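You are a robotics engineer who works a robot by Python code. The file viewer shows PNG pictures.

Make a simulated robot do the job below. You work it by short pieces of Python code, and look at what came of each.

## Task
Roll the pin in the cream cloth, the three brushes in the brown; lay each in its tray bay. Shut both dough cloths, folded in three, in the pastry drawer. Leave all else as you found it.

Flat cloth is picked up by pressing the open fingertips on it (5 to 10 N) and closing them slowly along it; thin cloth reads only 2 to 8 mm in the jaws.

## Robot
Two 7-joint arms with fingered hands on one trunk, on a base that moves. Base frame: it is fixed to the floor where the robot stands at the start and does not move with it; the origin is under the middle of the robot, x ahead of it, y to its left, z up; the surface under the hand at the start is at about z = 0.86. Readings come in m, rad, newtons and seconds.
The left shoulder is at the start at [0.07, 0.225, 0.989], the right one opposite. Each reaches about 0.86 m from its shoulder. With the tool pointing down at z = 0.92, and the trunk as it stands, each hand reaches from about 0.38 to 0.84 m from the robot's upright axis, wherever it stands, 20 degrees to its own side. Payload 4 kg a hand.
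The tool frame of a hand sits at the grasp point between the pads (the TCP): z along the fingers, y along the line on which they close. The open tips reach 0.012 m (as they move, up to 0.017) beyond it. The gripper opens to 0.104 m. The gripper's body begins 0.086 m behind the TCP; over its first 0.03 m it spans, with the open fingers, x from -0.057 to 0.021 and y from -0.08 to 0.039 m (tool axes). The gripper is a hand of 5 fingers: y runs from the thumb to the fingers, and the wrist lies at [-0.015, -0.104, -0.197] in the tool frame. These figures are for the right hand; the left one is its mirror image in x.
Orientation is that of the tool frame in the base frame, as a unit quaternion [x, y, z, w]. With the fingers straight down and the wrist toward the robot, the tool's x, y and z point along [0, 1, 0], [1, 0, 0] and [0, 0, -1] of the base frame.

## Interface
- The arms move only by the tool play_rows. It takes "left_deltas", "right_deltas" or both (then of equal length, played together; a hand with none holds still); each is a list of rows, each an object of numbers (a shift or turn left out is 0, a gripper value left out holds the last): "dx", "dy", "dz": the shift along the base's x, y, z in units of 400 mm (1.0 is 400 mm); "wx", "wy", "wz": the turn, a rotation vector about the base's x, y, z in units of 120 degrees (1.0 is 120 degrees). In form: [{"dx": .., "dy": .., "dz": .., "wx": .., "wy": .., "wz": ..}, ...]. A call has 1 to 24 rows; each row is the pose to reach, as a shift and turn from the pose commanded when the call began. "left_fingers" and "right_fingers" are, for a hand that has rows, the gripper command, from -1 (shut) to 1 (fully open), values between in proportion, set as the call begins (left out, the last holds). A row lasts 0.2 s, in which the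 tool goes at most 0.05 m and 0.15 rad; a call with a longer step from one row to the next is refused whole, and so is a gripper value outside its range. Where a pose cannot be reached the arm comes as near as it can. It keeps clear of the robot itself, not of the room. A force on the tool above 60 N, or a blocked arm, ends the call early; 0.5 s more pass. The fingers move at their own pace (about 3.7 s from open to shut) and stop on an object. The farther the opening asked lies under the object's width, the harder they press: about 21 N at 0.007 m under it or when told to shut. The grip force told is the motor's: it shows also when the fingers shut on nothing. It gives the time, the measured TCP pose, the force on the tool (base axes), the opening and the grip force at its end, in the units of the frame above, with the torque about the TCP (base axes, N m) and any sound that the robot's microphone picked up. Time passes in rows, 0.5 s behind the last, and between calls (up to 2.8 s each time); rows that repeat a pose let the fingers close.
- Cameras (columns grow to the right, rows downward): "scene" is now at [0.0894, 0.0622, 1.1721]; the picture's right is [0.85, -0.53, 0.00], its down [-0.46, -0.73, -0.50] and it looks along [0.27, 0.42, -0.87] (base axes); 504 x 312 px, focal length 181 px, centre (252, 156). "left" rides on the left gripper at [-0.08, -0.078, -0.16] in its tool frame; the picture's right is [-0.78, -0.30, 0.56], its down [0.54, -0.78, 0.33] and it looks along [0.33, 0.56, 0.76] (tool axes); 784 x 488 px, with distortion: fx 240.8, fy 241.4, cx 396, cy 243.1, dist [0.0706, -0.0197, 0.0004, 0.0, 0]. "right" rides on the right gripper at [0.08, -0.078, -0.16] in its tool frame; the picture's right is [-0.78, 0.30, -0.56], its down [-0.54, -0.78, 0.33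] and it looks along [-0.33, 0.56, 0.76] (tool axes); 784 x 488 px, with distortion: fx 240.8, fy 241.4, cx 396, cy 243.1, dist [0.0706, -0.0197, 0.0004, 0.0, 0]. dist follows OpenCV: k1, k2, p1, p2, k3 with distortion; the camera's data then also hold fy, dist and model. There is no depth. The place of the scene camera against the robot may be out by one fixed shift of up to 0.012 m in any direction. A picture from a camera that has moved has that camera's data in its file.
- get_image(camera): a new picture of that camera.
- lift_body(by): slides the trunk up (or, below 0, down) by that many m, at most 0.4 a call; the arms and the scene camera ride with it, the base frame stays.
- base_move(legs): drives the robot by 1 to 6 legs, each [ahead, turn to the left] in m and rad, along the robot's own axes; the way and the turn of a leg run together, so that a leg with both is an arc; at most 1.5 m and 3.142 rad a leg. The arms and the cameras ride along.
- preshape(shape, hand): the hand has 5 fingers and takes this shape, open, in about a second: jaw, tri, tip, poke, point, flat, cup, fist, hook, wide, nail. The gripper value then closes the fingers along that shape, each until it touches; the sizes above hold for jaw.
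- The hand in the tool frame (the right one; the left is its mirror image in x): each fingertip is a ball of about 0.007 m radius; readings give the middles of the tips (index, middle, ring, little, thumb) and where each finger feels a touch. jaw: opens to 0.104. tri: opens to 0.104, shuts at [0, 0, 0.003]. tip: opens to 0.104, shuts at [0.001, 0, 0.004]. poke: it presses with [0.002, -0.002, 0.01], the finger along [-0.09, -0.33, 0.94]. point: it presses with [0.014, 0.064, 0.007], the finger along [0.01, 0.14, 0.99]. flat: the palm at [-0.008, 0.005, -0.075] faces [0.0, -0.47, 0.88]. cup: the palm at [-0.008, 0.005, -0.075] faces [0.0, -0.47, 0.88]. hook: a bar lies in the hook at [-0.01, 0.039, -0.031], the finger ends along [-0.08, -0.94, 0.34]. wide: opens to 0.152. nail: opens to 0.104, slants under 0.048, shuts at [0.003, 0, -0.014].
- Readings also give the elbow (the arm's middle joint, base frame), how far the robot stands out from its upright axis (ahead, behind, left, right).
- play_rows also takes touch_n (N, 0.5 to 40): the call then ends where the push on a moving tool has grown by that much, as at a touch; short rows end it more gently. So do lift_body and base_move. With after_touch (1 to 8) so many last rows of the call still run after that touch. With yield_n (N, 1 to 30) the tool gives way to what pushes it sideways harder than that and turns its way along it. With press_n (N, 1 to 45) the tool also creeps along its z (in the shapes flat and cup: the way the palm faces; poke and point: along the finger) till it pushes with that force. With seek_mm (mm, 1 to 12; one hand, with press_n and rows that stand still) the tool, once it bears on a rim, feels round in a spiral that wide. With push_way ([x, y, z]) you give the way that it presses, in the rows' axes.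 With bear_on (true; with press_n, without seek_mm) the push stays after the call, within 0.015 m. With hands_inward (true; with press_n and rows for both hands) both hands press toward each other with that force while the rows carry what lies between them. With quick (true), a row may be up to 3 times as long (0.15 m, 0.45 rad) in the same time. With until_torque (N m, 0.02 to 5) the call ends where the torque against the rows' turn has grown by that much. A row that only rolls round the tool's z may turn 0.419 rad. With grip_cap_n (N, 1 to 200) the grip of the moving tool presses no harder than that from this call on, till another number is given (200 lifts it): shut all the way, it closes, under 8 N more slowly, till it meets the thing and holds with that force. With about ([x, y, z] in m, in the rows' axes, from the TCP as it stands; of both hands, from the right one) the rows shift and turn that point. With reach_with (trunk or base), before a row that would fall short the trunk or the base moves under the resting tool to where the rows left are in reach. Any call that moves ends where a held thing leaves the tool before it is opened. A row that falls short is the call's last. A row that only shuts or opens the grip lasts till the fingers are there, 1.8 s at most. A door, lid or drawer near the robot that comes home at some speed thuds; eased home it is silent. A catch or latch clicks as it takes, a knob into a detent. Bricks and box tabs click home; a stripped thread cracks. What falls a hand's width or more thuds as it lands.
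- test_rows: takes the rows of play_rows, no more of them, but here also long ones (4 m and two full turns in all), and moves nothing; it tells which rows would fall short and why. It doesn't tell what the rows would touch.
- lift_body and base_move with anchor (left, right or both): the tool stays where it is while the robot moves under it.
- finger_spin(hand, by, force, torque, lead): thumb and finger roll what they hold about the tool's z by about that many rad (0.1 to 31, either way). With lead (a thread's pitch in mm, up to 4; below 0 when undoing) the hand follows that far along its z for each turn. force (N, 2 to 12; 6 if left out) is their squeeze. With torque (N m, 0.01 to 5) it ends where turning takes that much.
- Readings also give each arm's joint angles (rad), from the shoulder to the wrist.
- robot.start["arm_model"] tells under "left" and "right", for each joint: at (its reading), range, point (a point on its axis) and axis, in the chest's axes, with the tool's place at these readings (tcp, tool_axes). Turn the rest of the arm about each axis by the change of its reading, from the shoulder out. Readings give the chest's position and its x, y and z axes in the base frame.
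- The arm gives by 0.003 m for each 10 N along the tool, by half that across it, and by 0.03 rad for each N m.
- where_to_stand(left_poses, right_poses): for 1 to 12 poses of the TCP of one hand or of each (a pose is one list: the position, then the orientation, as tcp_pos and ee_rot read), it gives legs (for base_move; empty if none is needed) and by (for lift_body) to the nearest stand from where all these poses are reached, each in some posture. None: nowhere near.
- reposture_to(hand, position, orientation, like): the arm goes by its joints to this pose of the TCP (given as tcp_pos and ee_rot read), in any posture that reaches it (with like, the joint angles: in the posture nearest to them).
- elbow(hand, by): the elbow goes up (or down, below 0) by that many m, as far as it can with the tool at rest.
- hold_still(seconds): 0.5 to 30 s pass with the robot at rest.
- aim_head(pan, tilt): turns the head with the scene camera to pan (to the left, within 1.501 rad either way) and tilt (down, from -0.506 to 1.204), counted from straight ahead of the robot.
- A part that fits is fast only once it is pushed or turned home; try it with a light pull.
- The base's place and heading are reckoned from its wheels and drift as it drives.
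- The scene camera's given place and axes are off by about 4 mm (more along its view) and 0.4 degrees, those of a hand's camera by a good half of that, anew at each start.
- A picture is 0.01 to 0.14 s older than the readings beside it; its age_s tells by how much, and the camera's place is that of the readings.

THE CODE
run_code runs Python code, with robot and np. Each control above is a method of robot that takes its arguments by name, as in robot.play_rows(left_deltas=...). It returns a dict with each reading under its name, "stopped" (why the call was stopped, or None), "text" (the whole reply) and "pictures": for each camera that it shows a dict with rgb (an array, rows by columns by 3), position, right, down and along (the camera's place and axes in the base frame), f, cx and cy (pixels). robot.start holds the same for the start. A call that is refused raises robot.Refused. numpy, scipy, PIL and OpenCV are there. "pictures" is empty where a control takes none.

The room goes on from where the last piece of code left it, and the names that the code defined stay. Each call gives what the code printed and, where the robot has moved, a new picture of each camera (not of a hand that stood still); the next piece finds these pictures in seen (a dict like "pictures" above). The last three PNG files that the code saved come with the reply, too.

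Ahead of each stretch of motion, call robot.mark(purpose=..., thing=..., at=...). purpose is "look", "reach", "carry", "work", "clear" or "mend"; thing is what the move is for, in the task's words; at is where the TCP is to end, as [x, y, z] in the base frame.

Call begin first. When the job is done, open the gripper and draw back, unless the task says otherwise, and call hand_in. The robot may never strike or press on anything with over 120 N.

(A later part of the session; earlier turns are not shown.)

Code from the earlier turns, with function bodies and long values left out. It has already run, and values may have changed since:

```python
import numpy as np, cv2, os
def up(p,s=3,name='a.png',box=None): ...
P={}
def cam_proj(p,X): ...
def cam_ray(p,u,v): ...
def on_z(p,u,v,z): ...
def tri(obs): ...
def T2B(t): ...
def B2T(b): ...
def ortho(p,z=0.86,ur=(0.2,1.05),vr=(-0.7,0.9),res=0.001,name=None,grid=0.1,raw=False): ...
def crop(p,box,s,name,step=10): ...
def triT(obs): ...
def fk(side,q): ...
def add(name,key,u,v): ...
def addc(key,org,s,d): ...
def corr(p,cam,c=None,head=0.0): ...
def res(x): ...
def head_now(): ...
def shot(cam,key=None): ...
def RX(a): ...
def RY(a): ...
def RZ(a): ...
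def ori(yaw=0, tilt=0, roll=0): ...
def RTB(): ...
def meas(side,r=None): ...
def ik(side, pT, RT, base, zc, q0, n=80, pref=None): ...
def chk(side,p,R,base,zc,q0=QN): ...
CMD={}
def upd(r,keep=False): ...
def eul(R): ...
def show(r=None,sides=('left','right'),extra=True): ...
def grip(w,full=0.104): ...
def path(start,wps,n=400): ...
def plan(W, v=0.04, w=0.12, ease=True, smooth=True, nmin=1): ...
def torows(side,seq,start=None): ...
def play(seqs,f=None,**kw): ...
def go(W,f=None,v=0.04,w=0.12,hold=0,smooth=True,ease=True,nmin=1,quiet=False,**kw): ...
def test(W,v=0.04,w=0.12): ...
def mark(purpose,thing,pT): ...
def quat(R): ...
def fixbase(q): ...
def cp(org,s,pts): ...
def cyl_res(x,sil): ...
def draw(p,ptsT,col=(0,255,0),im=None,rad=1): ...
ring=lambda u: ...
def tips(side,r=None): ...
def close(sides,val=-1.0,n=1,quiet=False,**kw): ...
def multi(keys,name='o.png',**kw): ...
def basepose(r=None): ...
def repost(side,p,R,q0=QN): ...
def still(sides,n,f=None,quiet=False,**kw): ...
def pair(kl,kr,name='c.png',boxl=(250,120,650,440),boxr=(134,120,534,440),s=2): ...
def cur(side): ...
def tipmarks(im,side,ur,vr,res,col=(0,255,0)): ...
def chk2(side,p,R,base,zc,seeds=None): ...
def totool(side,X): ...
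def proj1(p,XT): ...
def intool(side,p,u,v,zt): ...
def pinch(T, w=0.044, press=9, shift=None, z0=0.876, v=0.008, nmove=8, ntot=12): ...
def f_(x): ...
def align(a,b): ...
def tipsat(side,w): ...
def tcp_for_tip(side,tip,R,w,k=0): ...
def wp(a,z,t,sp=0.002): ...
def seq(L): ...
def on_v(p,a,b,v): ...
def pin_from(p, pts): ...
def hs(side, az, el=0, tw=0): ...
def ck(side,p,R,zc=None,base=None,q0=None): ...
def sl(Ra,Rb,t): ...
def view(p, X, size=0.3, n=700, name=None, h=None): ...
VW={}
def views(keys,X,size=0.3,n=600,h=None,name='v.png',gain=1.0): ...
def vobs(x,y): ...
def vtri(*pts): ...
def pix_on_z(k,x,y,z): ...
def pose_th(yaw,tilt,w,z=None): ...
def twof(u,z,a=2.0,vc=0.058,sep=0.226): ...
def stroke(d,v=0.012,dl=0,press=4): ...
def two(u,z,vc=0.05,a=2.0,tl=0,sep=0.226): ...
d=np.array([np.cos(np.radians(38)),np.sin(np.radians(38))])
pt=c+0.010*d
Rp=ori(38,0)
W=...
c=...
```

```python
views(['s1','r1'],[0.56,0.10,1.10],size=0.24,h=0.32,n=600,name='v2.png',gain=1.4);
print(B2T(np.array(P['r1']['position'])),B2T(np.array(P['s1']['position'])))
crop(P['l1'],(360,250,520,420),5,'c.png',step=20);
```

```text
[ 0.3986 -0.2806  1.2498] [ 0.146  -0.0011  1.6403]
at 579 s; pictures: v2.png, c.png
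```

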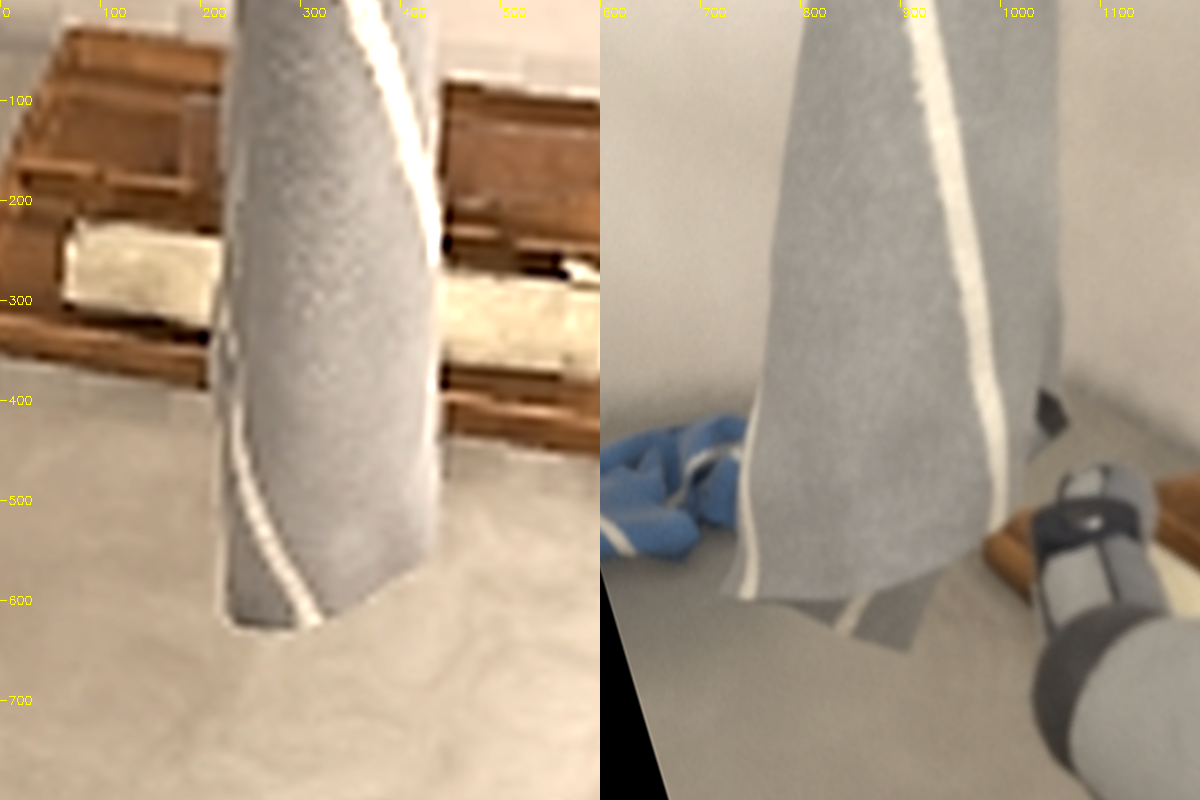

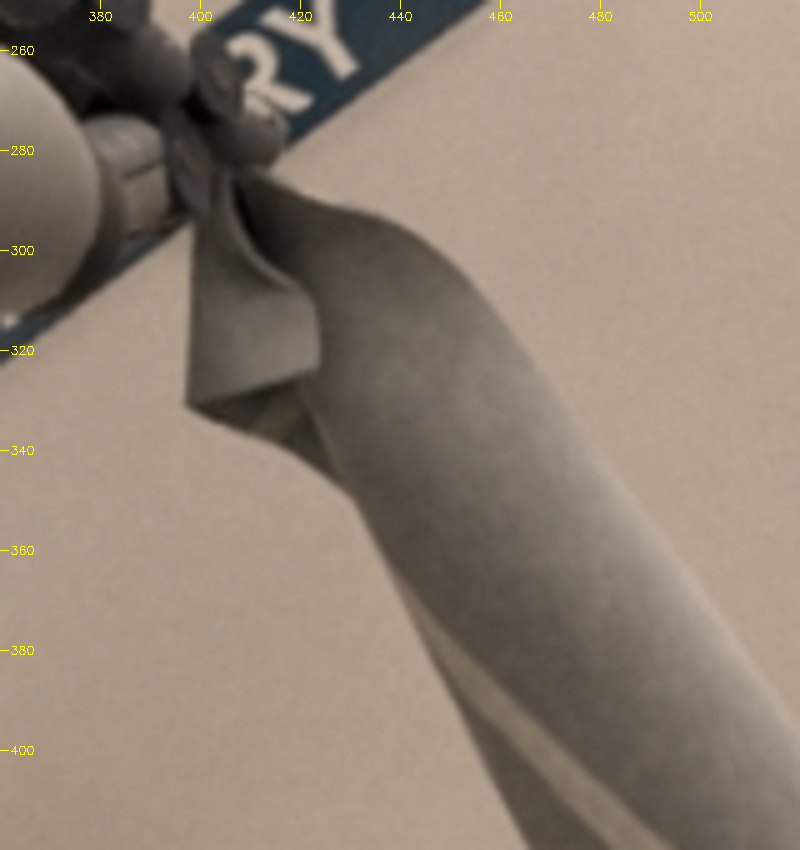

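```python
print('s2 end',vtri((315,625),(748,598)))
print('s1 end',vtri((435,560),(992,535)))
def rayT(q):
    p,u_,v_=vobs(*q); d=cam_ray(p,u_,v_); o=B2T(np.array(p['position'])); return o,B2T(np.array(p['position'])+d)-o
for q in ((1068,425),(908,650),(845,635)):
    o,d=rayT(q)
    print(q,[ (o+d*(v_-o[1])/d[1]).round(3).tolist() for v_ in (0.08,0.11,0.14)])
```

```text
s2 end (array([0.491 , 0.0772, 1.04  ]), array([1. , 3.2]))
s1 end (array([0.5487, 0.033 , 1.0599]), array([ 5.9, 16.3]))
(1068, 425) [[0.627, 0.08, 1.086], [0.646, 0.11, 1.072], [0.665, 0.14, 1.059]]
(908, 650) [[0.555, 0.08, 0.997], [0.568, 0.11, 0.976], [0.581, 0.14, 0.955]]
(845, 635) [[0.528, 0.08, 1.011], [0.538, 0.11, 0.991], [0.549, 0.14, 0.971]]
at 579 s; pictures: none, as the robot has not moved
```

```python
for yw in (40,60,80):
    for tl in (30,52):
        ck('left',[0.60,0.22,1.52],ori(yw,tl))
for az in (20,35,50): ck('right',[0.56,0.17,1.16],hs('right',az))
```

```text
left [0.6  0.22 1.52] q [ 2.01  0.62 -1.49  1.73  0.76 -1.94  1.43] err 0.0 0.0 el [0.31 0.38 1.55] m 0.07
left [0.6  0.22 1.52] q [ 1.42  0.5  -0.95  1.93 -0.21 -1.98  0.95] err 0.009 0.039 el [0.36 0.34 1.39] m 0.03
left [0.6  0.22 1.52] q [ 2.27  0.4  -1.93  1.49  1.08 -1.98  1.74] err 0.001 0.003 el [0.3  0.31 1.62] m 0.03
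left [0.6  0.22 1.52] q [ 1.12 -0.07 -0.45  1.65 -1.16 -1.8   0.5 ] err 0.0 0.0 el [0.37 0.17 1.3 ] m 0.2
left [0.6  0.22 1.52] q [ 2.36  0.11 -2.31  1.16  1.45 -1.98  1.88] err 0.001 0.007 el [0.3  0.22 1.65] m 0.03
left [0.6  0.22 1.52] q [ 1.22 -0.19 -0.38  1.28 -1.48 -1.89  0.65] err 0.0 0.0 el [0.37 0.13 1.33] m 0.11
right [0.56 0.17 1.16] q [ 0.53 -0.37 -1.18  0.88  1.89  1.49  0.06] err 0.063 0.099 el [ 0.23 -0.11  1.17] m 0.03
right [0.56 0.17 1.16] q [ 0.29 -0.37 -0.91  1.17  1.62  1.01 -0.09] err 0.006 0.01 el [ 0.17 -0.12  1.14] m 0.03
right [0.56 0.17 1.16] q [-0.11 -0.37 -0.23  1.47 -0.08  0.03  0.9 ] err 0.164 0.375 el [ 0.05 -0.13  1.12] m 0.03
at 579 s; pictures: none, as the robot has not moved
```

```python
ck('left',[0.54,0.08,1.52],ori(-105,52)); ck('right',[0.54,-0.08,1.10],hs('right',88))
mark('reach','grey dough cloth',[0.54,0.0,1.09])
go({'left':[([0.54,0.09,1.53],ori(-105,52))],'right':[([0.535,-0.09,1.10],hs('right',88))]},f={'right':grip(0.035)},v=0.03,hold=4)
for c in ('scene','left','right'): shot(c,c[0]+'1')
views(['s1','r1'],[0.54,0.05,1.10],size=0.24,h=0.32,n=600,name='v2.png',gain=1.4);
```

```text
left [0.54 0.08 1.52] q [ 1.31  0.33 -0.29  1.06  2.17 -1.71 -0.83] err 0.0 0.0 el [0.37 0.3  1.36] m 0.3
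right [ 0.54 -0.08  1.1 ] q [ 0.61  0.75 -1.26  1.49  0.66  0.42  1.78] err 0.0 0.0 el [ 0.22 -0.46  1.22] m 1.02
t 583.4 stopped None base [-0.004 -0.03 ] 0.014 zc 1.4285
  left [0.5397 0.0902 1.5306] ytr [-104.3   52.2   -0.4] F [-0.6 -2.4 -1.3] w 0.0 g 21.2 el [0.35 0.36 1.4 ] q [ 1.43  0.52 -0.69  1.06  2.53 -1.55 -0.96]
  right [ 0.5355 -0.0898  1.0997] ytr [-2.2 -0.2 90. ] F [ 0.3  2.8 -0.4] w 0.0351 g 0.1 el [ 0.19 -0.46  1.2 ] q [ 0.44  0.73 -1.02  1.51  0.26  0.38  2.08]
   > left_mean force: [0.96, -2.78, -0.95]
   > right_mean force: [-0.5, 2.67, -0.27]
   > left joints allow a turn about the tool's z of: [0.524, -3.316]
   > right joints allow a turn about the tool's z of: [1.047, -1.571]
at 584 s; pictures: scene, right, left, v2.png
```

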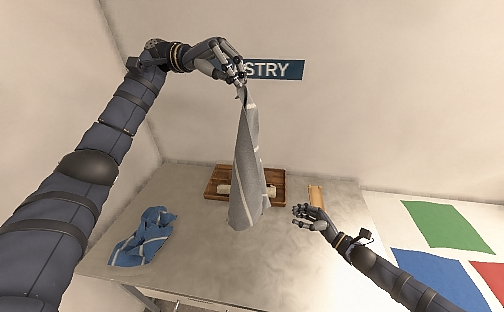

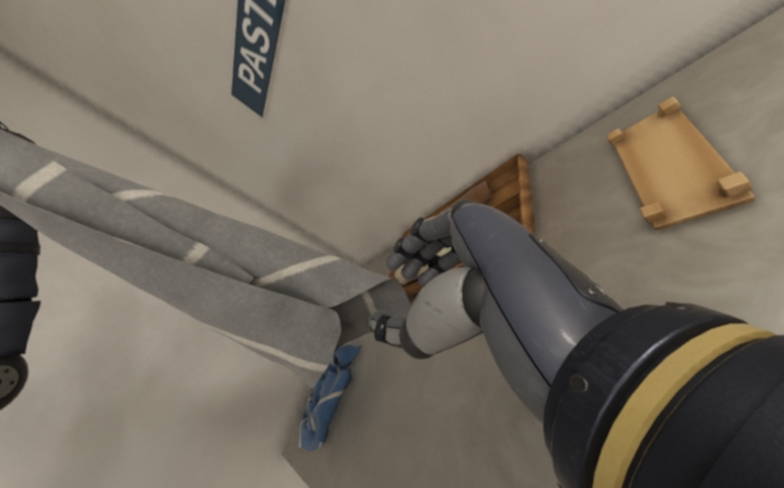

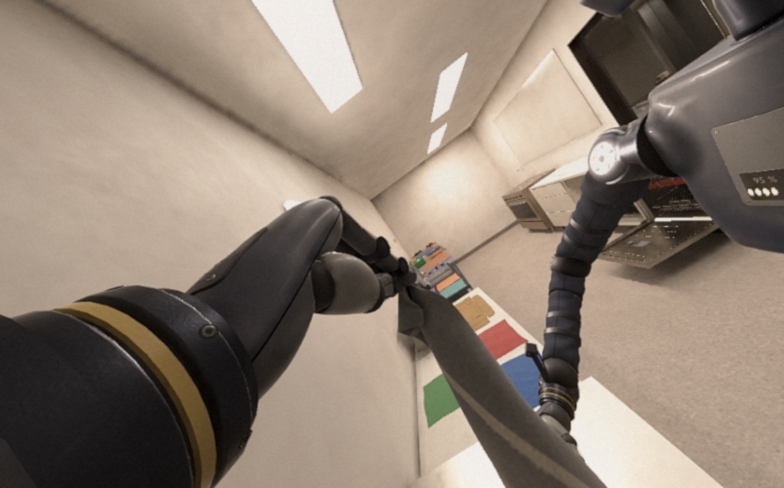

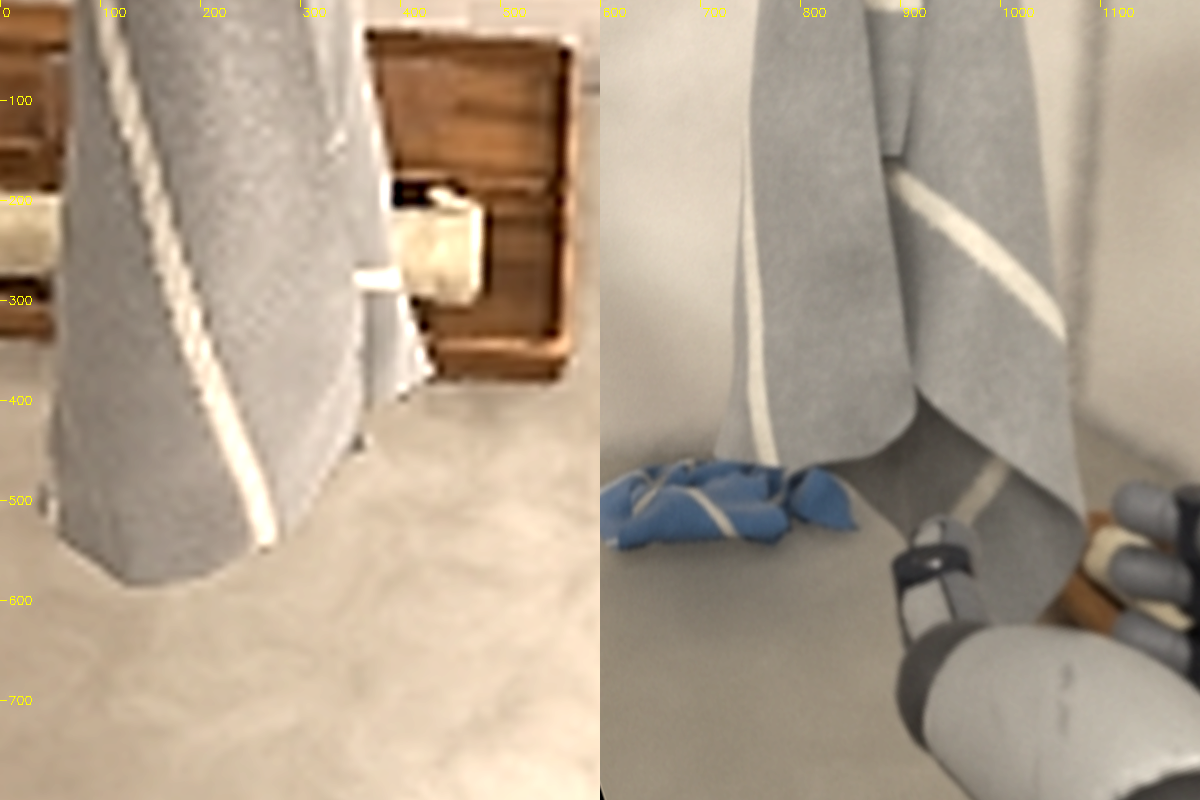

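```python
views(['s1','r1'],[0.55,0.05,1.22],size=0.2,h=0.3,n=560,name='v2.png',gain=1.4);
```

```text
at 584 s; pictures: v2.png
```

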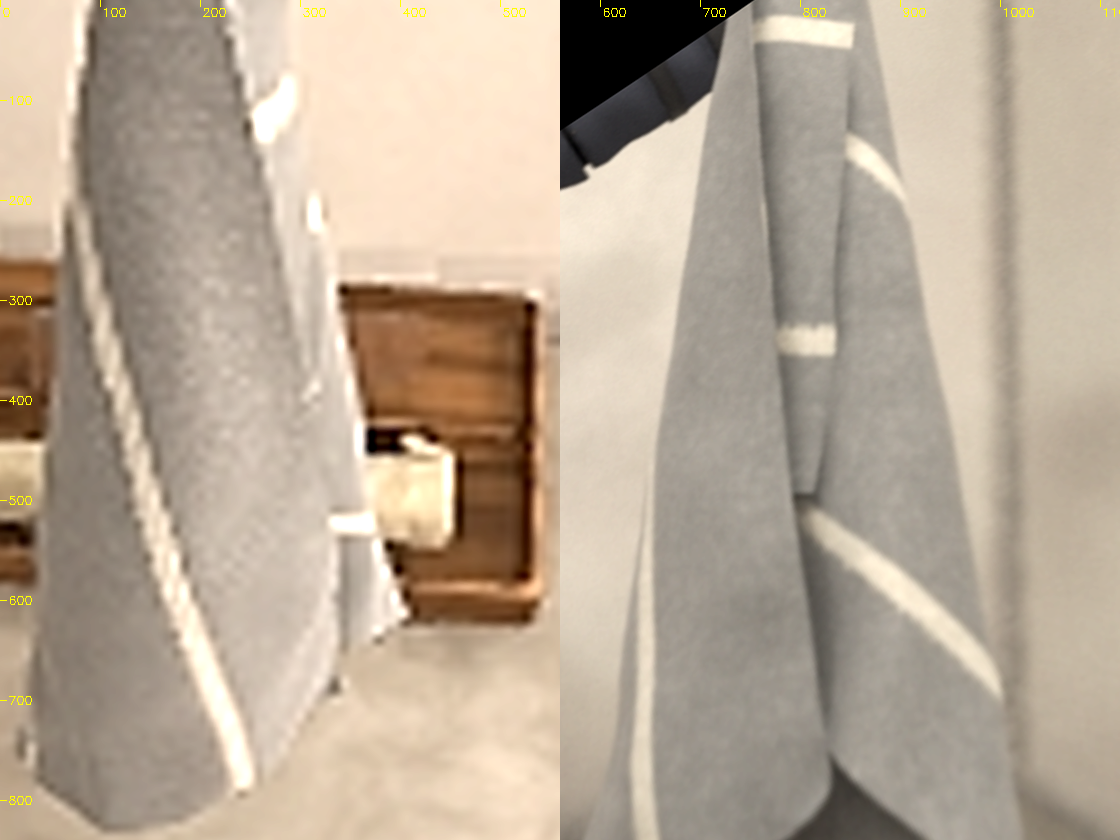

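```python
print('S',vtri((312,400),(817,493)))
print('far lobe stripe',vtri((375,523),(1000,695)))
views(['s1','r1'],[0.53,0.04,1.10],size=0.14,h=0.16,n=600,name='v2.png',gain=1.4);
```

```text
S (array([0.553 , 0.0439, 1.2049]), array([ 5.2, 15.7]))
far lobe stripe (array([0.5898, 0.014 , 1.1265]), array([0.9, 2.6]))
at 584 s; pictures: v2.png
```

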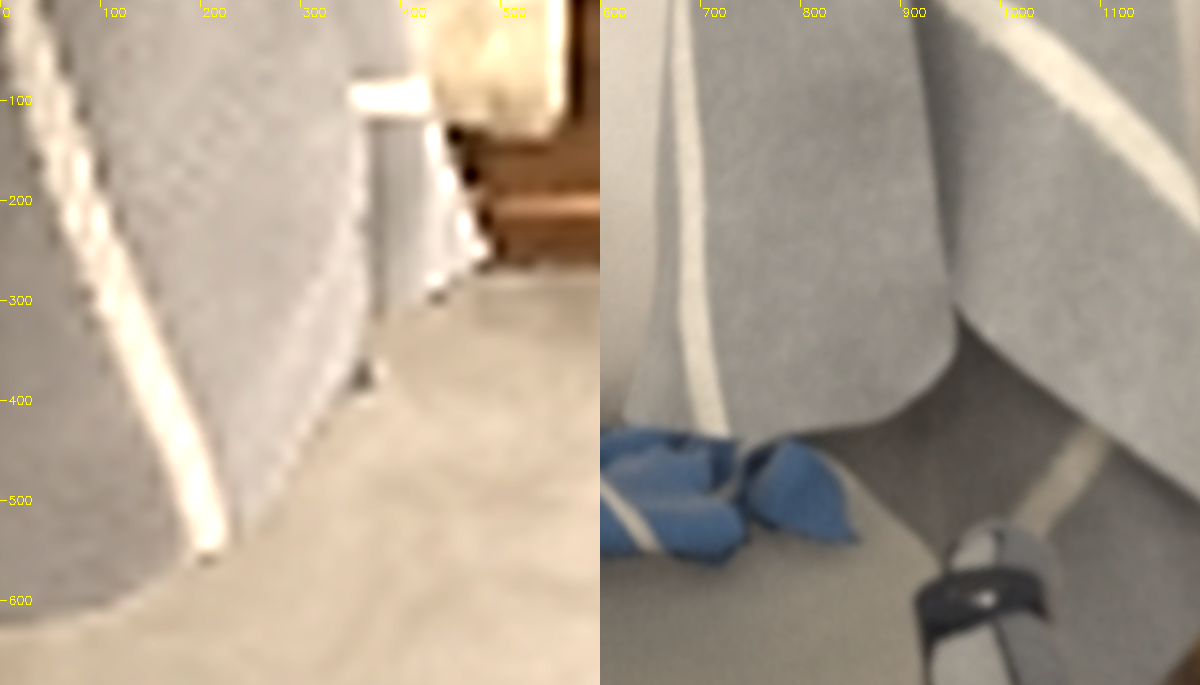

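```python
print('s1 end',vtri((208,553),(712,438)))
print('edge',vtri((362,385),(890,415)),vtri((362,385),(950,365)))
print('edge2',vtri((330,410),(850,428)))
def epi(qa,key,zs):
    o,d=rayT(qa); x0,uv,p=VW[key]
    out=[]
    for z in zs:
        X=o+d*(z-o[2])/d[2]; q=cam_proj(p,T2B(X)); e=np.linalg.norm(uv-q,axis=-1); iy,ix=np.unravel_index(e.argmin(),e.shape)
        out.append((X.round(3).tolist(),(int(ix+x0),int(iy))))
    return out
for q in ((362,385),(300,450)): print(q,epi(q,'r1',(1.07,1.08,1.09,1.10,1.11)))
```

```text
s1 end (array([0.4869, 0.0568, 1.074 ]), array([0.2, 0.6]))
edge (array([0.5253, 0.0248, 1.0884]), array([0.5, 1.7])) (array([0.5316, 0.0242, 1.0945]), array([2.1, 6.4]))
edge2 (array([0.5186, 0.0318, 1.0844]), array([0.9, 2.8]))
(362, 385) [([0.54, 0.026, 1.07], (957, 480)), ([0.533, 0.025, 1.08], (929, 442)), ([0.526, 0.025, 1.09], (901, 403)), ([0.519, 0.024, 1.1], (871, 363)), ([0.513, 0.024, 1.11], (841, 322))]
(300, 450) [([0.52, 0.039, 1.07], (858, 468)), ([0.513, 0.038, 1.08], (831, 432)), ([0.507, 0.037, 1.09], (803, 394)), ([0.5, 0.037, 1.1], (775, 355)), ([0.493, 0.036, 1.11], (745, 314))]
at 584 s; pictures: none, as the robot has not moved
```

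```python
Rh=hs('right',90)
mark('reach','grey dough cloth',[0.528,0.039,1.102])
go({'right':[([0.528,-0.01,1.102],Rh),([0.528,0.039,1.102],Rh)]},f={'right':grip(0.04)},v=0.02,quiet=True)
shot('right','r2')
close(('right',),n=2)
for c in ('scene','right'): shot(c,c[0]+'1')
views(['r2','s1','r1'],[0.53,0.04,1.10],size=0.14,h=0.16,n=500,name='v2.png',gain=1.4);
```

```text
t 588.8 stopped None base [-0.004 -0.03 ] 0.014 zc 1.4285
  right [0.5283 0.0388 1.102 ] ytr [ 0.1 -0.3 90. ] F [ 1.1  1.1 -0.7] w 0.0 g 21.5 el [ 0.22 -0.38  1.16] q [ 0.47  0.46 -1.04  1.48  0.24  0.2   1.97]
   > left_mean force: [0.67, -2.38, -0.88]
   > right_mean force: [0.7, 1.44, -0.71]
   > right joints allow a turn about the tool's z of: [1.047, -1.396]
at 589 s; pictures: scene, right, v2.png
```

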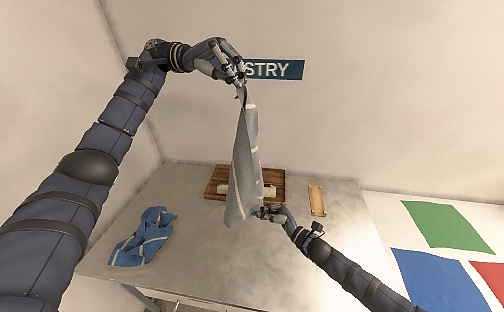

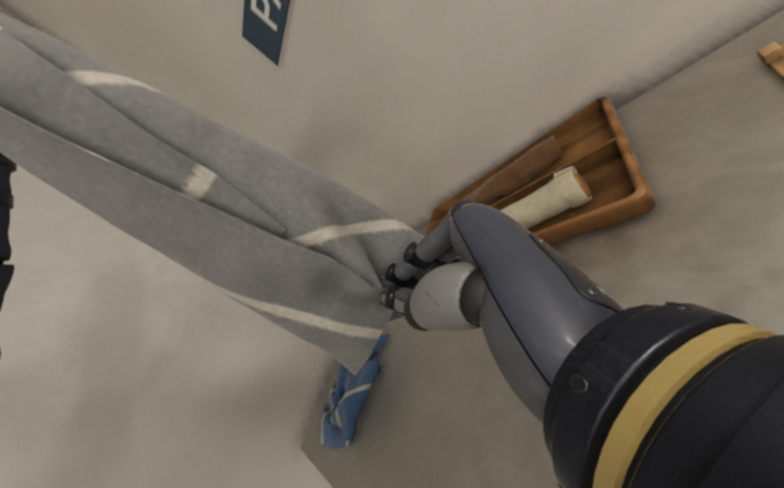

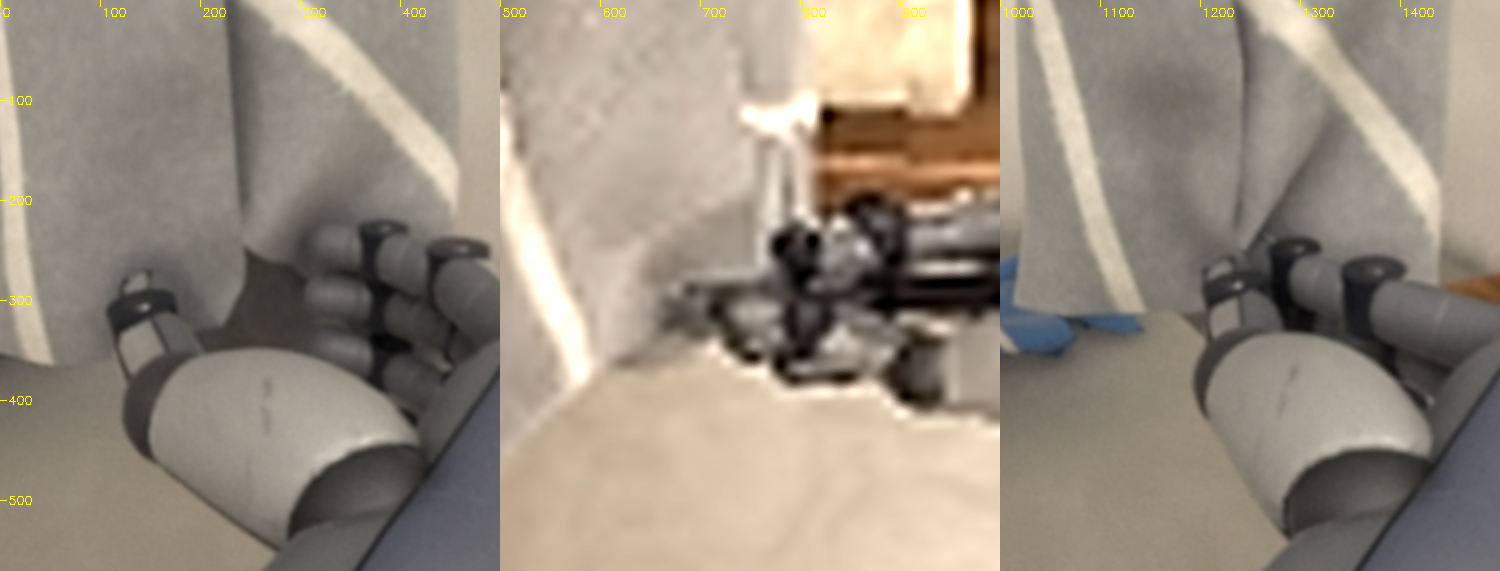

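```python
mark('mend','grey dough cloth',[0.524,0.036,1.094])
close(('right',),grip(0.02),quiet=True)
go({'right':[([0.526,0.034,1.092],Rh)]},v=0.005,hold=2,quiet=True)
for c in ('scene','right'): shot(c,c[0]+'1')
views(['s1','r1'],[0.53,0.04,1.10],size=0.12,h=0.14,n=600,name='v2.png',gain=1.4);
```

```text
at 593 s; pictures: scene, right, v2.png
```

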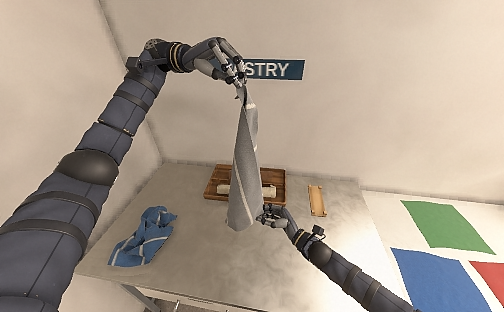

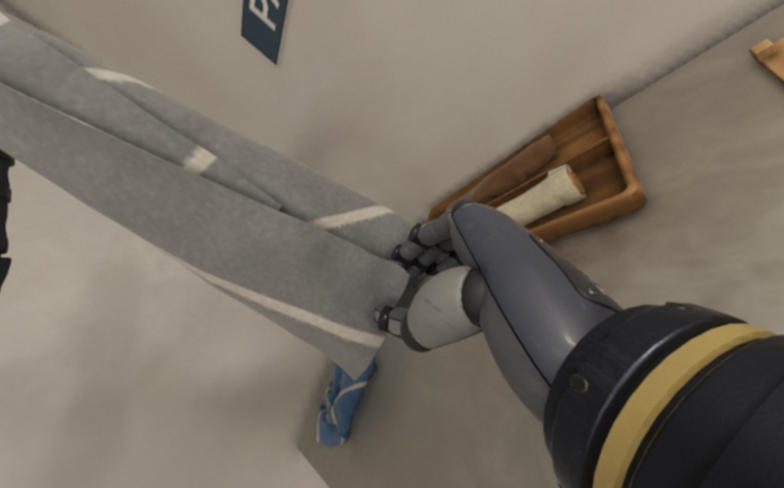

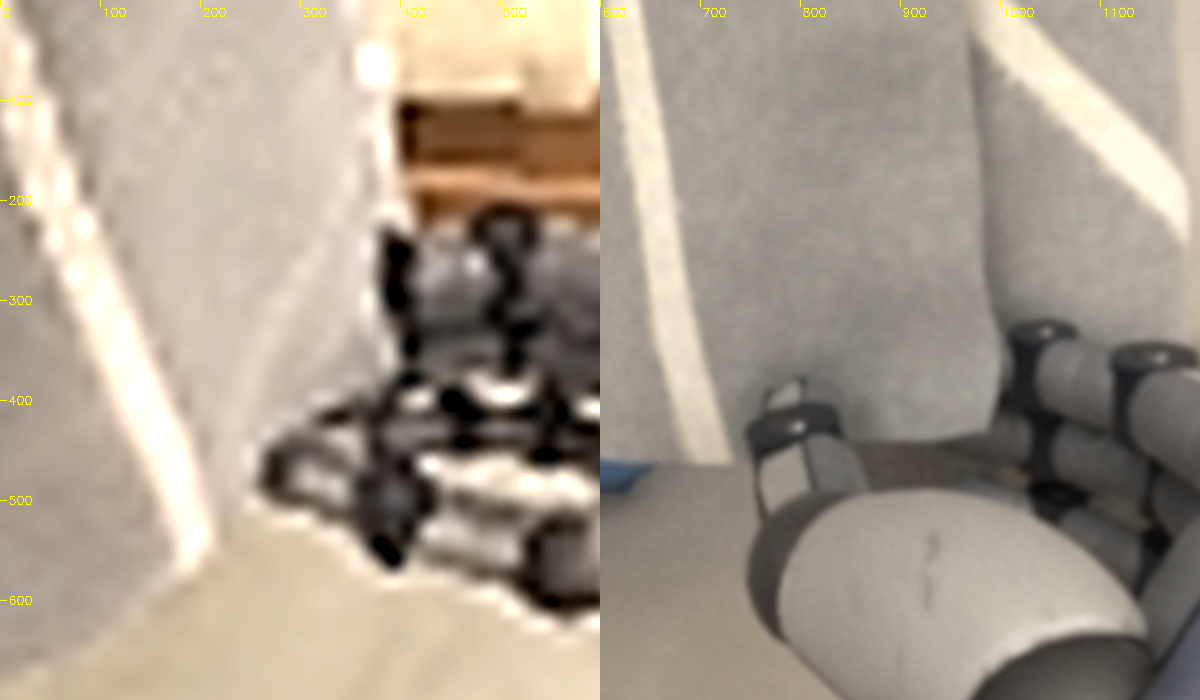

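```python
close(('right',),n=2)
for c in ('scene','right'): shot(c,c[0]+'1')
views(['s1','r1'],[0.53,0.04,1.10],size=0.12,h=0.14,n=600,name='v2.png',gain=1.4);
```

```text
t 594.5 stopped None base [-0.004 -0.03 ] 0.014 zc 1.4285
  right [0.5256 0.0343 1.0923] ytr [ 0.2  0.1 90.1] F [1.2 1.5 1. ] w 0.0 g 20.7 el [ 0.21 -0.38  1.16] q [ 0.45  0.45 -1.04  1.45  0.23  0.24  1.96]
   > left_mean force: [0.65, -2.45, -0.94]
   > right_mean force: [0.56, 1.83, 0.99]
   > right joints allow a turn about the tool's z of: [1.047, -1.396]
at 595 s; pictures: scene, right, v2.png
```

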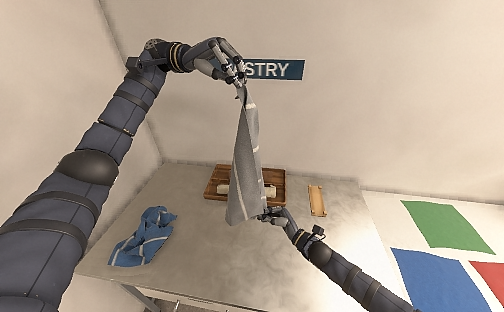

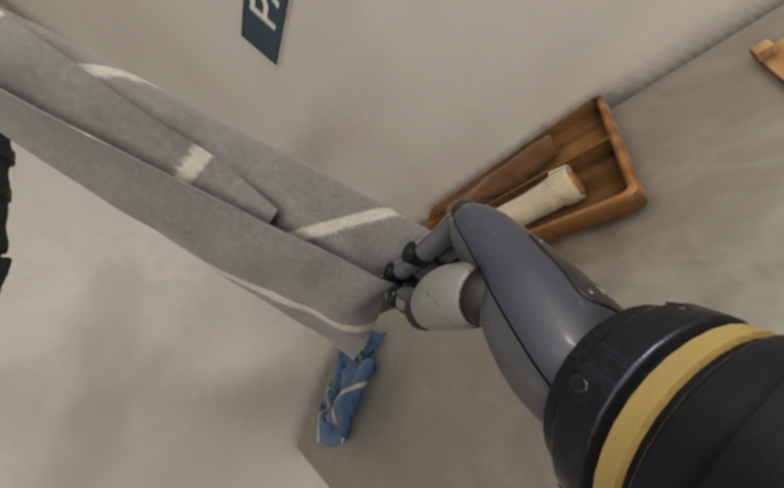

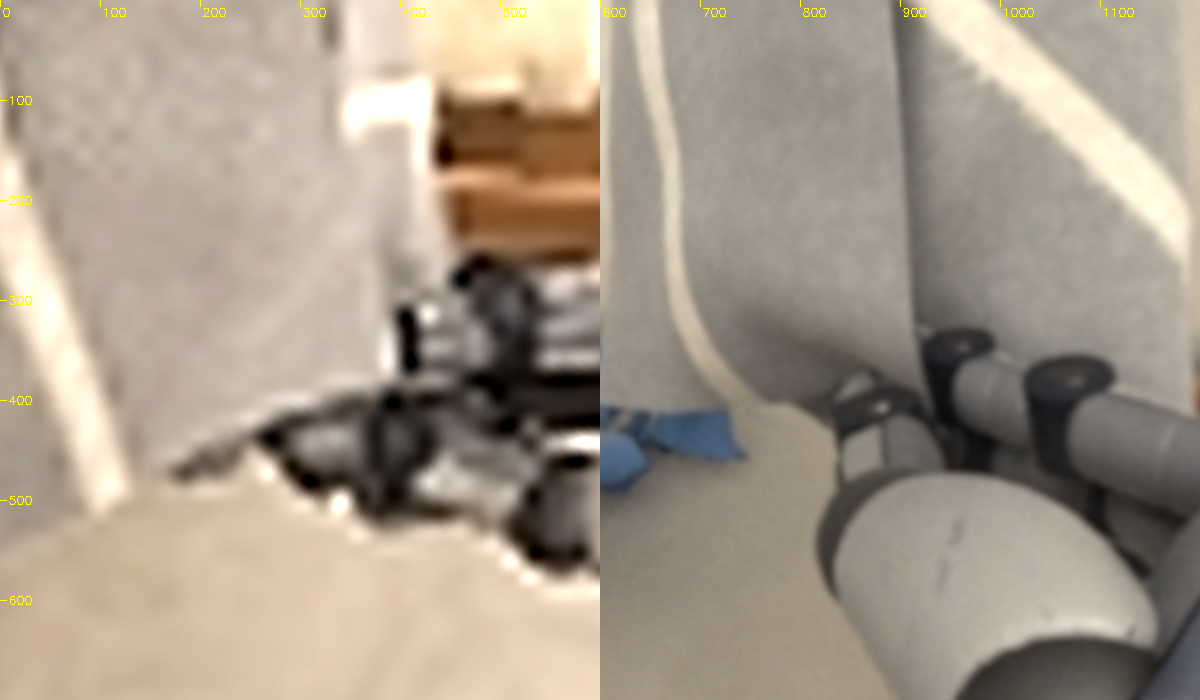

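```python
pr,Rr=cur('right'); pl,Rl=cur('left'); Rr1=ori(30,52); Rl1=ori(-40,55)
L=[{'right':([0.535,-0.09,1.16],sl(Rr,Rr1,0.25)),'left':([0.54,0.14,1.51],sl(Rl,Rl1,0.3))},
   {'right':([0.545,-0.16,1.30],sl(Rr,Rr1,0.6)),'left':([0.55,0.22,1.47],sl(Rl,Rl1,0.65))},
   {'right':([0.55,-0.16,1.43],Rr1),'left':([0.56,0.26,1.40],Rl1)}]
for x in L: print(np.linalg.norm(np.array(x['left'][0])-x['right'][0]).round(3))
W=seq(L); r=test(W,v=0.035)
if 'every row is in reach' in r['text']:
    mark('work','grey dough cloth',[0.55,-0.16,1.43])
    go(W,v=0.035,hold=2)
    for c in ('scene','left','right'): shot(c,c[0]+'1')
    views(['s1','l1','r1'],[0.55,0.05,1.22],size=0.6,h=0.55,n=520,name='v2.png',gain=1.2);
```

```text
0.419
0.416
0.421
TEST 16 every row is in reach
left fingertips at the last pose, as now bent (base frame): [[0.447, 0.418, 1.4], [0.452, 0.436, 1.399], [0.455, 0.453, 1.399], [0.452, 0.47, 1.408], [0.448, 0.428, 1.402]]
right fingertips at the last pose, as now bent (base frame): [[0.57, 0.036, 1.431], [0.582, 0.022, 1.429], [0.594, 0.009, 1.429], [0.598, -0.007, 1.44], [0.574, 0.027, 1.428]]
t 599.0 stopped None base [-0.004 -0.03 ] 0.014 zc 1.4292
  right [ 0.5501 -0.1599  1.4294] ytr [30.3 52.1 -0.5] F [ 0.1  0.9 -1.8] w 0.0 g 21.7 el [ 0.21 -0.55  1.41] q [ 1.41  1.18 -1.24  2.29  0.35 -0.62  1.24]
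  left [0.5607 0.2602 1.3997] ytr [-40.6  55.1   0.4] F [ 0.9 -1.6 -0.6] w 0.0 g 20.8 el [0.12 0.52 1.36] q [ 0.47  1.33 -0.32  1.92  2.44 -0.34 -0.99]
   > left_mean force: [0.92, -1.07, -0.55]
   > right_mean force: [-0.31, 0.62, -1.41]
   > left joints allow a turn about the tool's z of: [2.793, -0.175]
   > right joints allow a turn about the tool's z of: [2.094, -0.349]
at 599 s; pictures: scene, right, left, v2.png
```

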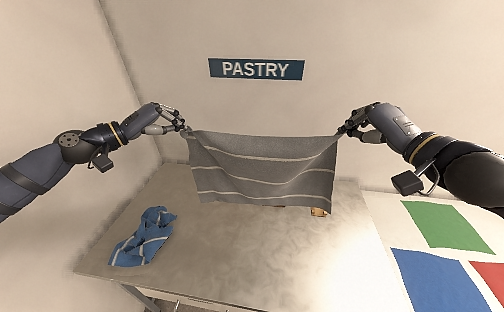

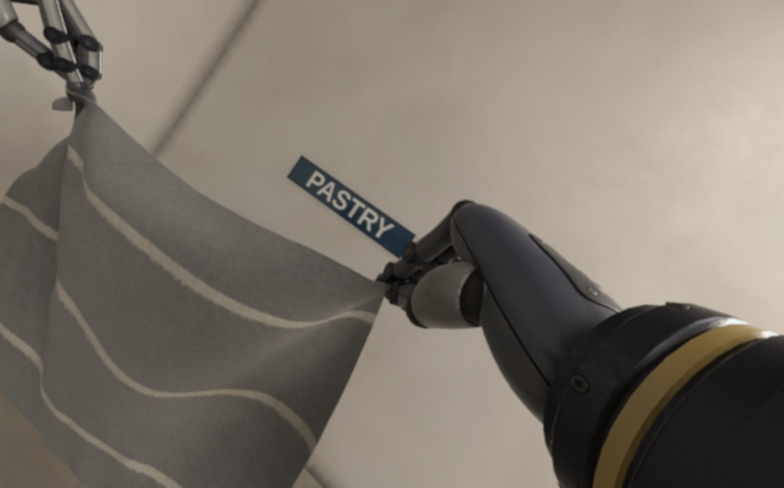

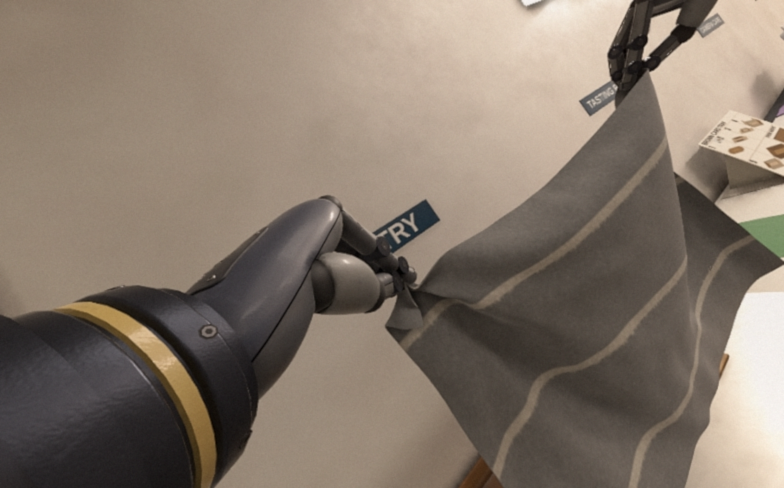

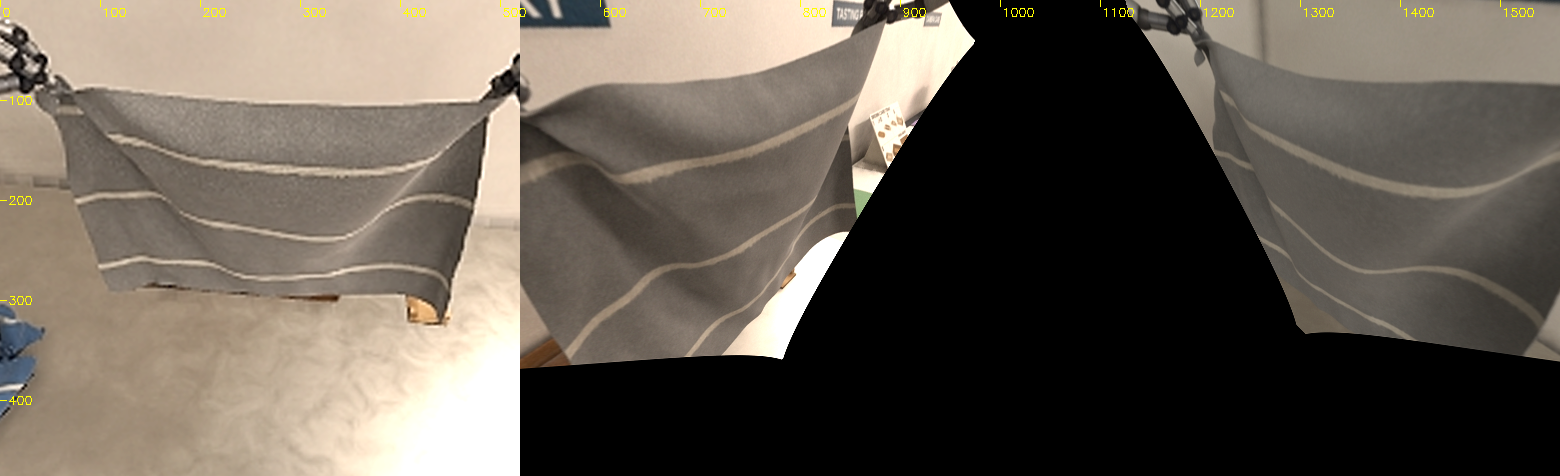

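```python
pr,Rr=cur('right'); pl,Rl=cur('left'); Rr1=ori(0,52); Rh=hs('left',-60)
L=[{'right':([0.57,-0.12,1.49],sl(Rr,Rr1,0.5)),'left':([0.62,0.22,1.29],sl(Rl,Rh,0.2))},
   {'right':([0.58,-0.07,1.53],Rr1),'left':([0.665,0.06,1.16],sl(Rl,Rh,0.45))}]
for x in L: print(np.linalg.norm(np.array(x['left'][0])-x['right'][0]).round(3))
W=seq(L); r=test(W,v=0.035)
if 'every row is in reach' in r['text']:
    mark('work','grey dough cloth',[0.665,0.06,1.16])
    go(W,v=0.035,quiet=True)
    close(('left',),grip(0.04),quiet=True)
    mark('reach','grey dough cloth',[0.52,0.0,1.2])
    go({'left':[([0.63,0.14,1.18],sl(Rl,Rh,0.7)),([0.50,0.11,1.20],Rh)]},v=0.035,hold=3)
    for c in ('scene','left','right'): shot(c,c[0]+'1')
    views(['s1','l1','r1'],[0.58,-0.07,1.25],size=0.4,h=0.62,n=450,name='v2.png',gain=1.3);
```

```text
0.398
0.401
TEST 11 every row is in reach
left fingertips at the last pose, as now bent (base frame): [[0.612, 0.264, 1.167], [0.614, 0.278, 1.153], [0.615, 0.292, 1.142], [0.611, 0.31, 1.138], [0.612, 0.273, 1.161]]
right fingertips at the last pose, as now bent (base frame): [[0.574, 0.131, 1.53], [0.579, 0.113, 1.53], [0.581, 0.095, 1.53], [0.577, 0.079, 1.54], [0.573, 0.12, 1.531]]
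t 608.5 stopped None base [-0.004 -0.03 ] 0.014 zc 1.4282
  left [0.4999 0.1103 1.2002] ytr [ 29.9   0.1 -89.7] F [ 2.1 -4.   0.4] w 0.0402 g 0.0 el [0.06 0.41 1.18] q [-0.08  0.72 -0.45  2.12  2.49  0.28 -0.34]
   > left_mean force: [3.24, -3.02, 0.25]
   > right_mean force: [0.73, -1.9, -0.04]
   > left joints allow a turn about the tool's z of: [3.316, -0.349]
at 609 s; pictures: scene, right, left, v2.png
```

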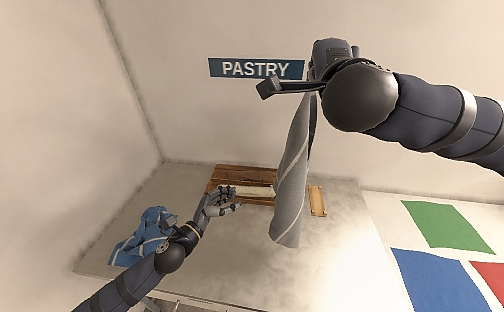

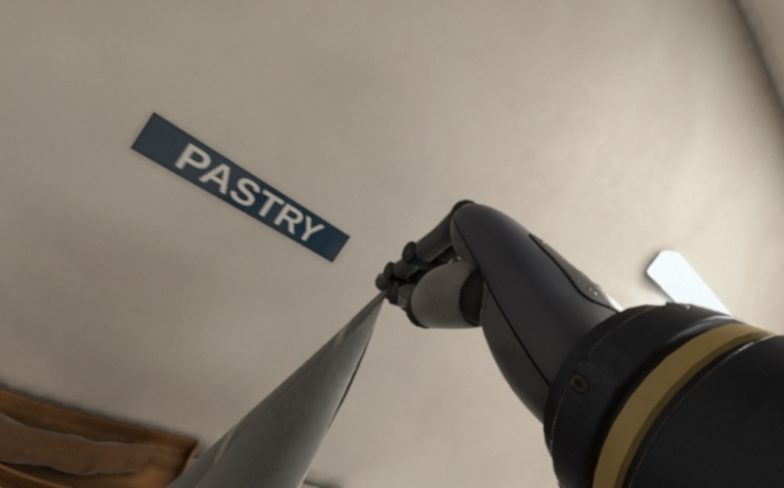

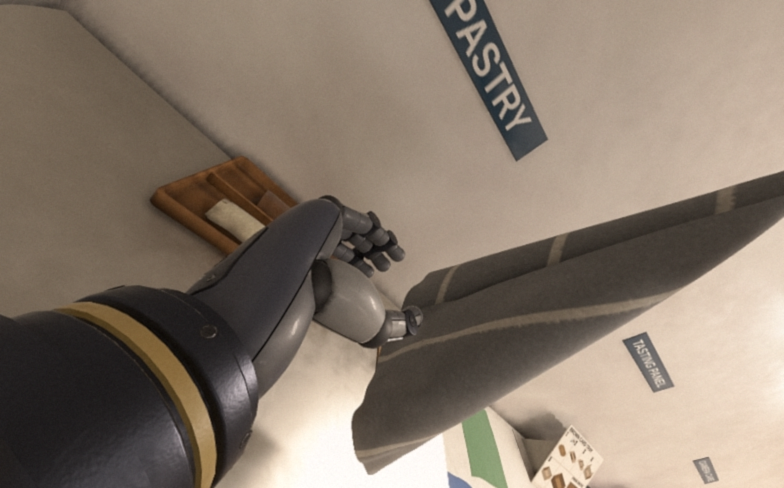

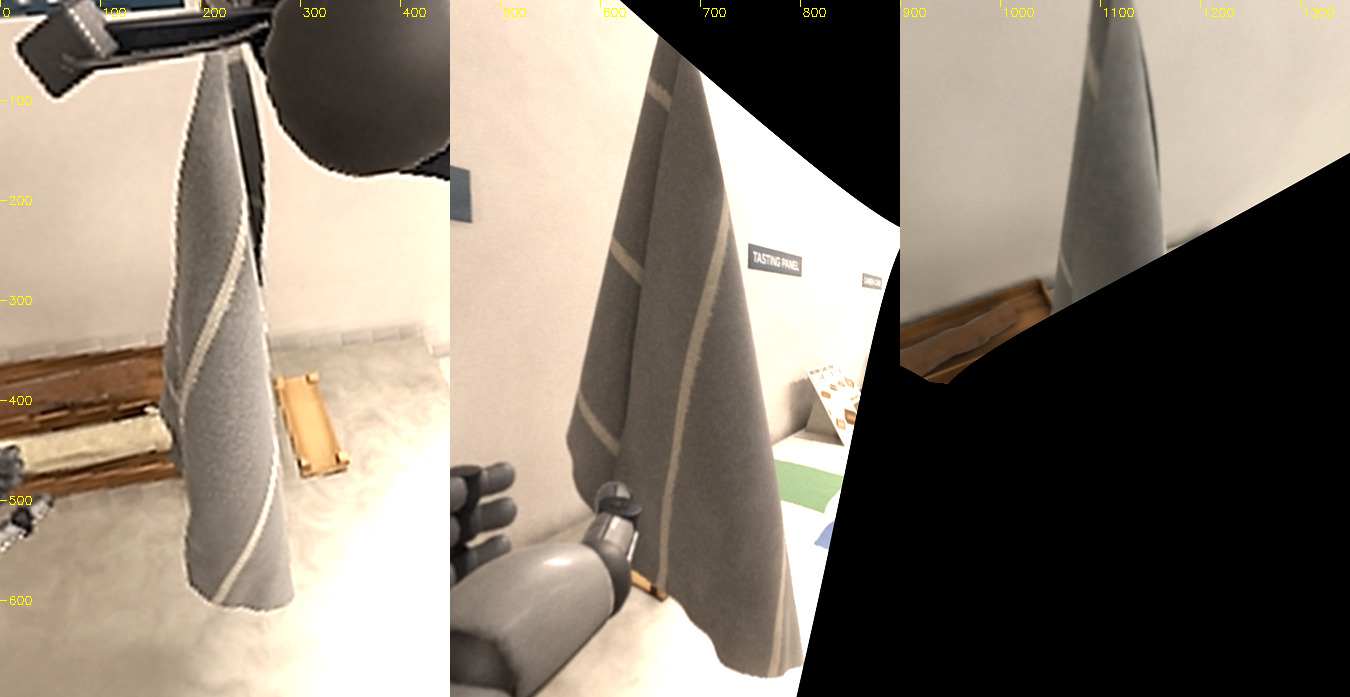

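```python
for p in ([0.60,-0.20,1.53],[0.63,-0.15,1.53]):
  for yw in (-45,-60,-75):
    for tl in (55,75):
        ck('right',p,ori(yw,tl))
for az in (-45,-60,-75): ck('left',[0.55,-0.18,1.22],hs('left',az))
views(['s1','r1'],[0.58,-0.09,1.30],size=0.2,h=0.36,n=450,name='v2.png',gain=1.3);
```

```text
right [ 0.6  -0.2   1.53] q [ 2.29  0.3  -2.03  1.78  0.75 -1.98  1.87] err 0.006 0.027 el [ 0.32 -0.33  1.63] m 0.03
right [ 0.6  -0.2   1.53] q [ 0.96  0.03 -0.67  1.84 -1.2  -1.54  0.63] err 0.0 0.0 el [ 0.35 -0.25  1.25] m 0.44
right [ 0.6  -0.2   1.53] q [ 2.41  0.03 -2.3   1.53  1.12 -1.98  2.  ] err 0.001 0.003 el [ 0.3  -0.25  1.67] m 0.03
right [ 0.6  -0.2   1.53] q [ 1.02 -0.08 -0.66  1.6  -1.45 -1.64  0.65] err 0.0 0.0 el [ 0.36 -0.21  1.27] m 0.32
right [ 0.6  -0.2   1.53] q [ 2.4  -0.2  -2.54  1.23  1.42 -1.98  1.97] err 0.004 0.016 el [ 0.3  -0.17  1.65] m 0.03
right [ 0.6  -0.2   1.53] q [ 1.12 -0.15 -0.65  1.31 -1.62 -1.78  0.69] err 0.0 0.0 el [ 0.37 -0.19  1.3 ] m 0.22
right [ 0.63 -0.15  1.53] q [ 1.34  0.01 -0.86  1.56 -0.73 -1.98  0.79] err 0.001 0.004 el [ 0.39 -0.24  1.37] m 0.03
right [ 0.63 -0.15  1.53] q [ 1.07 -0.04 -0.77  1.62 -1.2  -1.6   0.75] err 0.0 0.0 el [ 0.36 -0.22  1.28] m 0.36
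right [ 0.63 -0.15  1.53] q [ 1.34 -0.17 -0.75  1.27 -1.05 -1.98  0.77] err 0.004 0.019 el [ 0.39 -0.18  1.37] m 0.03
right [ 0.63 -0.15  1.53] q [ 1.14 -0.16 -0.74  1.34 -1.41 -1.72  0.78] err 0.0 0.0 el [ 0.37 -0.18  1.31] m 0.24
right [ 0.63 -0.15  1.53] q [ 1.4  -0.36 -0.53  0.88 -1.37 -1.98  0.86] err 0.004 0.016 el [ 0.37 -0.12  1.39] m 0.03
right [ 0.63 -0.15  1.53] q [ 1.27 -0.25 -0.74  0.99 -1.51 -1.88  0.84] err 0.0 0.0 el [ 0.37 -0.15  1.35] m 0.12
left [ 0.55 -0.18  1.22] q [ 0.3  -0.14 -0.96  1.62  2.03  0.91 -0.43] err 0.0 0.0 el [0.17 0.14 1.12] m 0.26
left [ 0.55 -0.18  1.22] q [ 0.46  0.08 -1.05  1.7   2.33  0.75 -0.42] err 0.0 0.0 el [0.22 0.21 1.14] m 0.48
left [ 0.55 -0.18  1.22] q [ 0.78  0.29 -1.33  1.69  2.47  0.61 -0.09] err 0.0 0.0 el [0.29 0.28 1.2 ] m 0.4
at 609 s; pictures: v2.png
```

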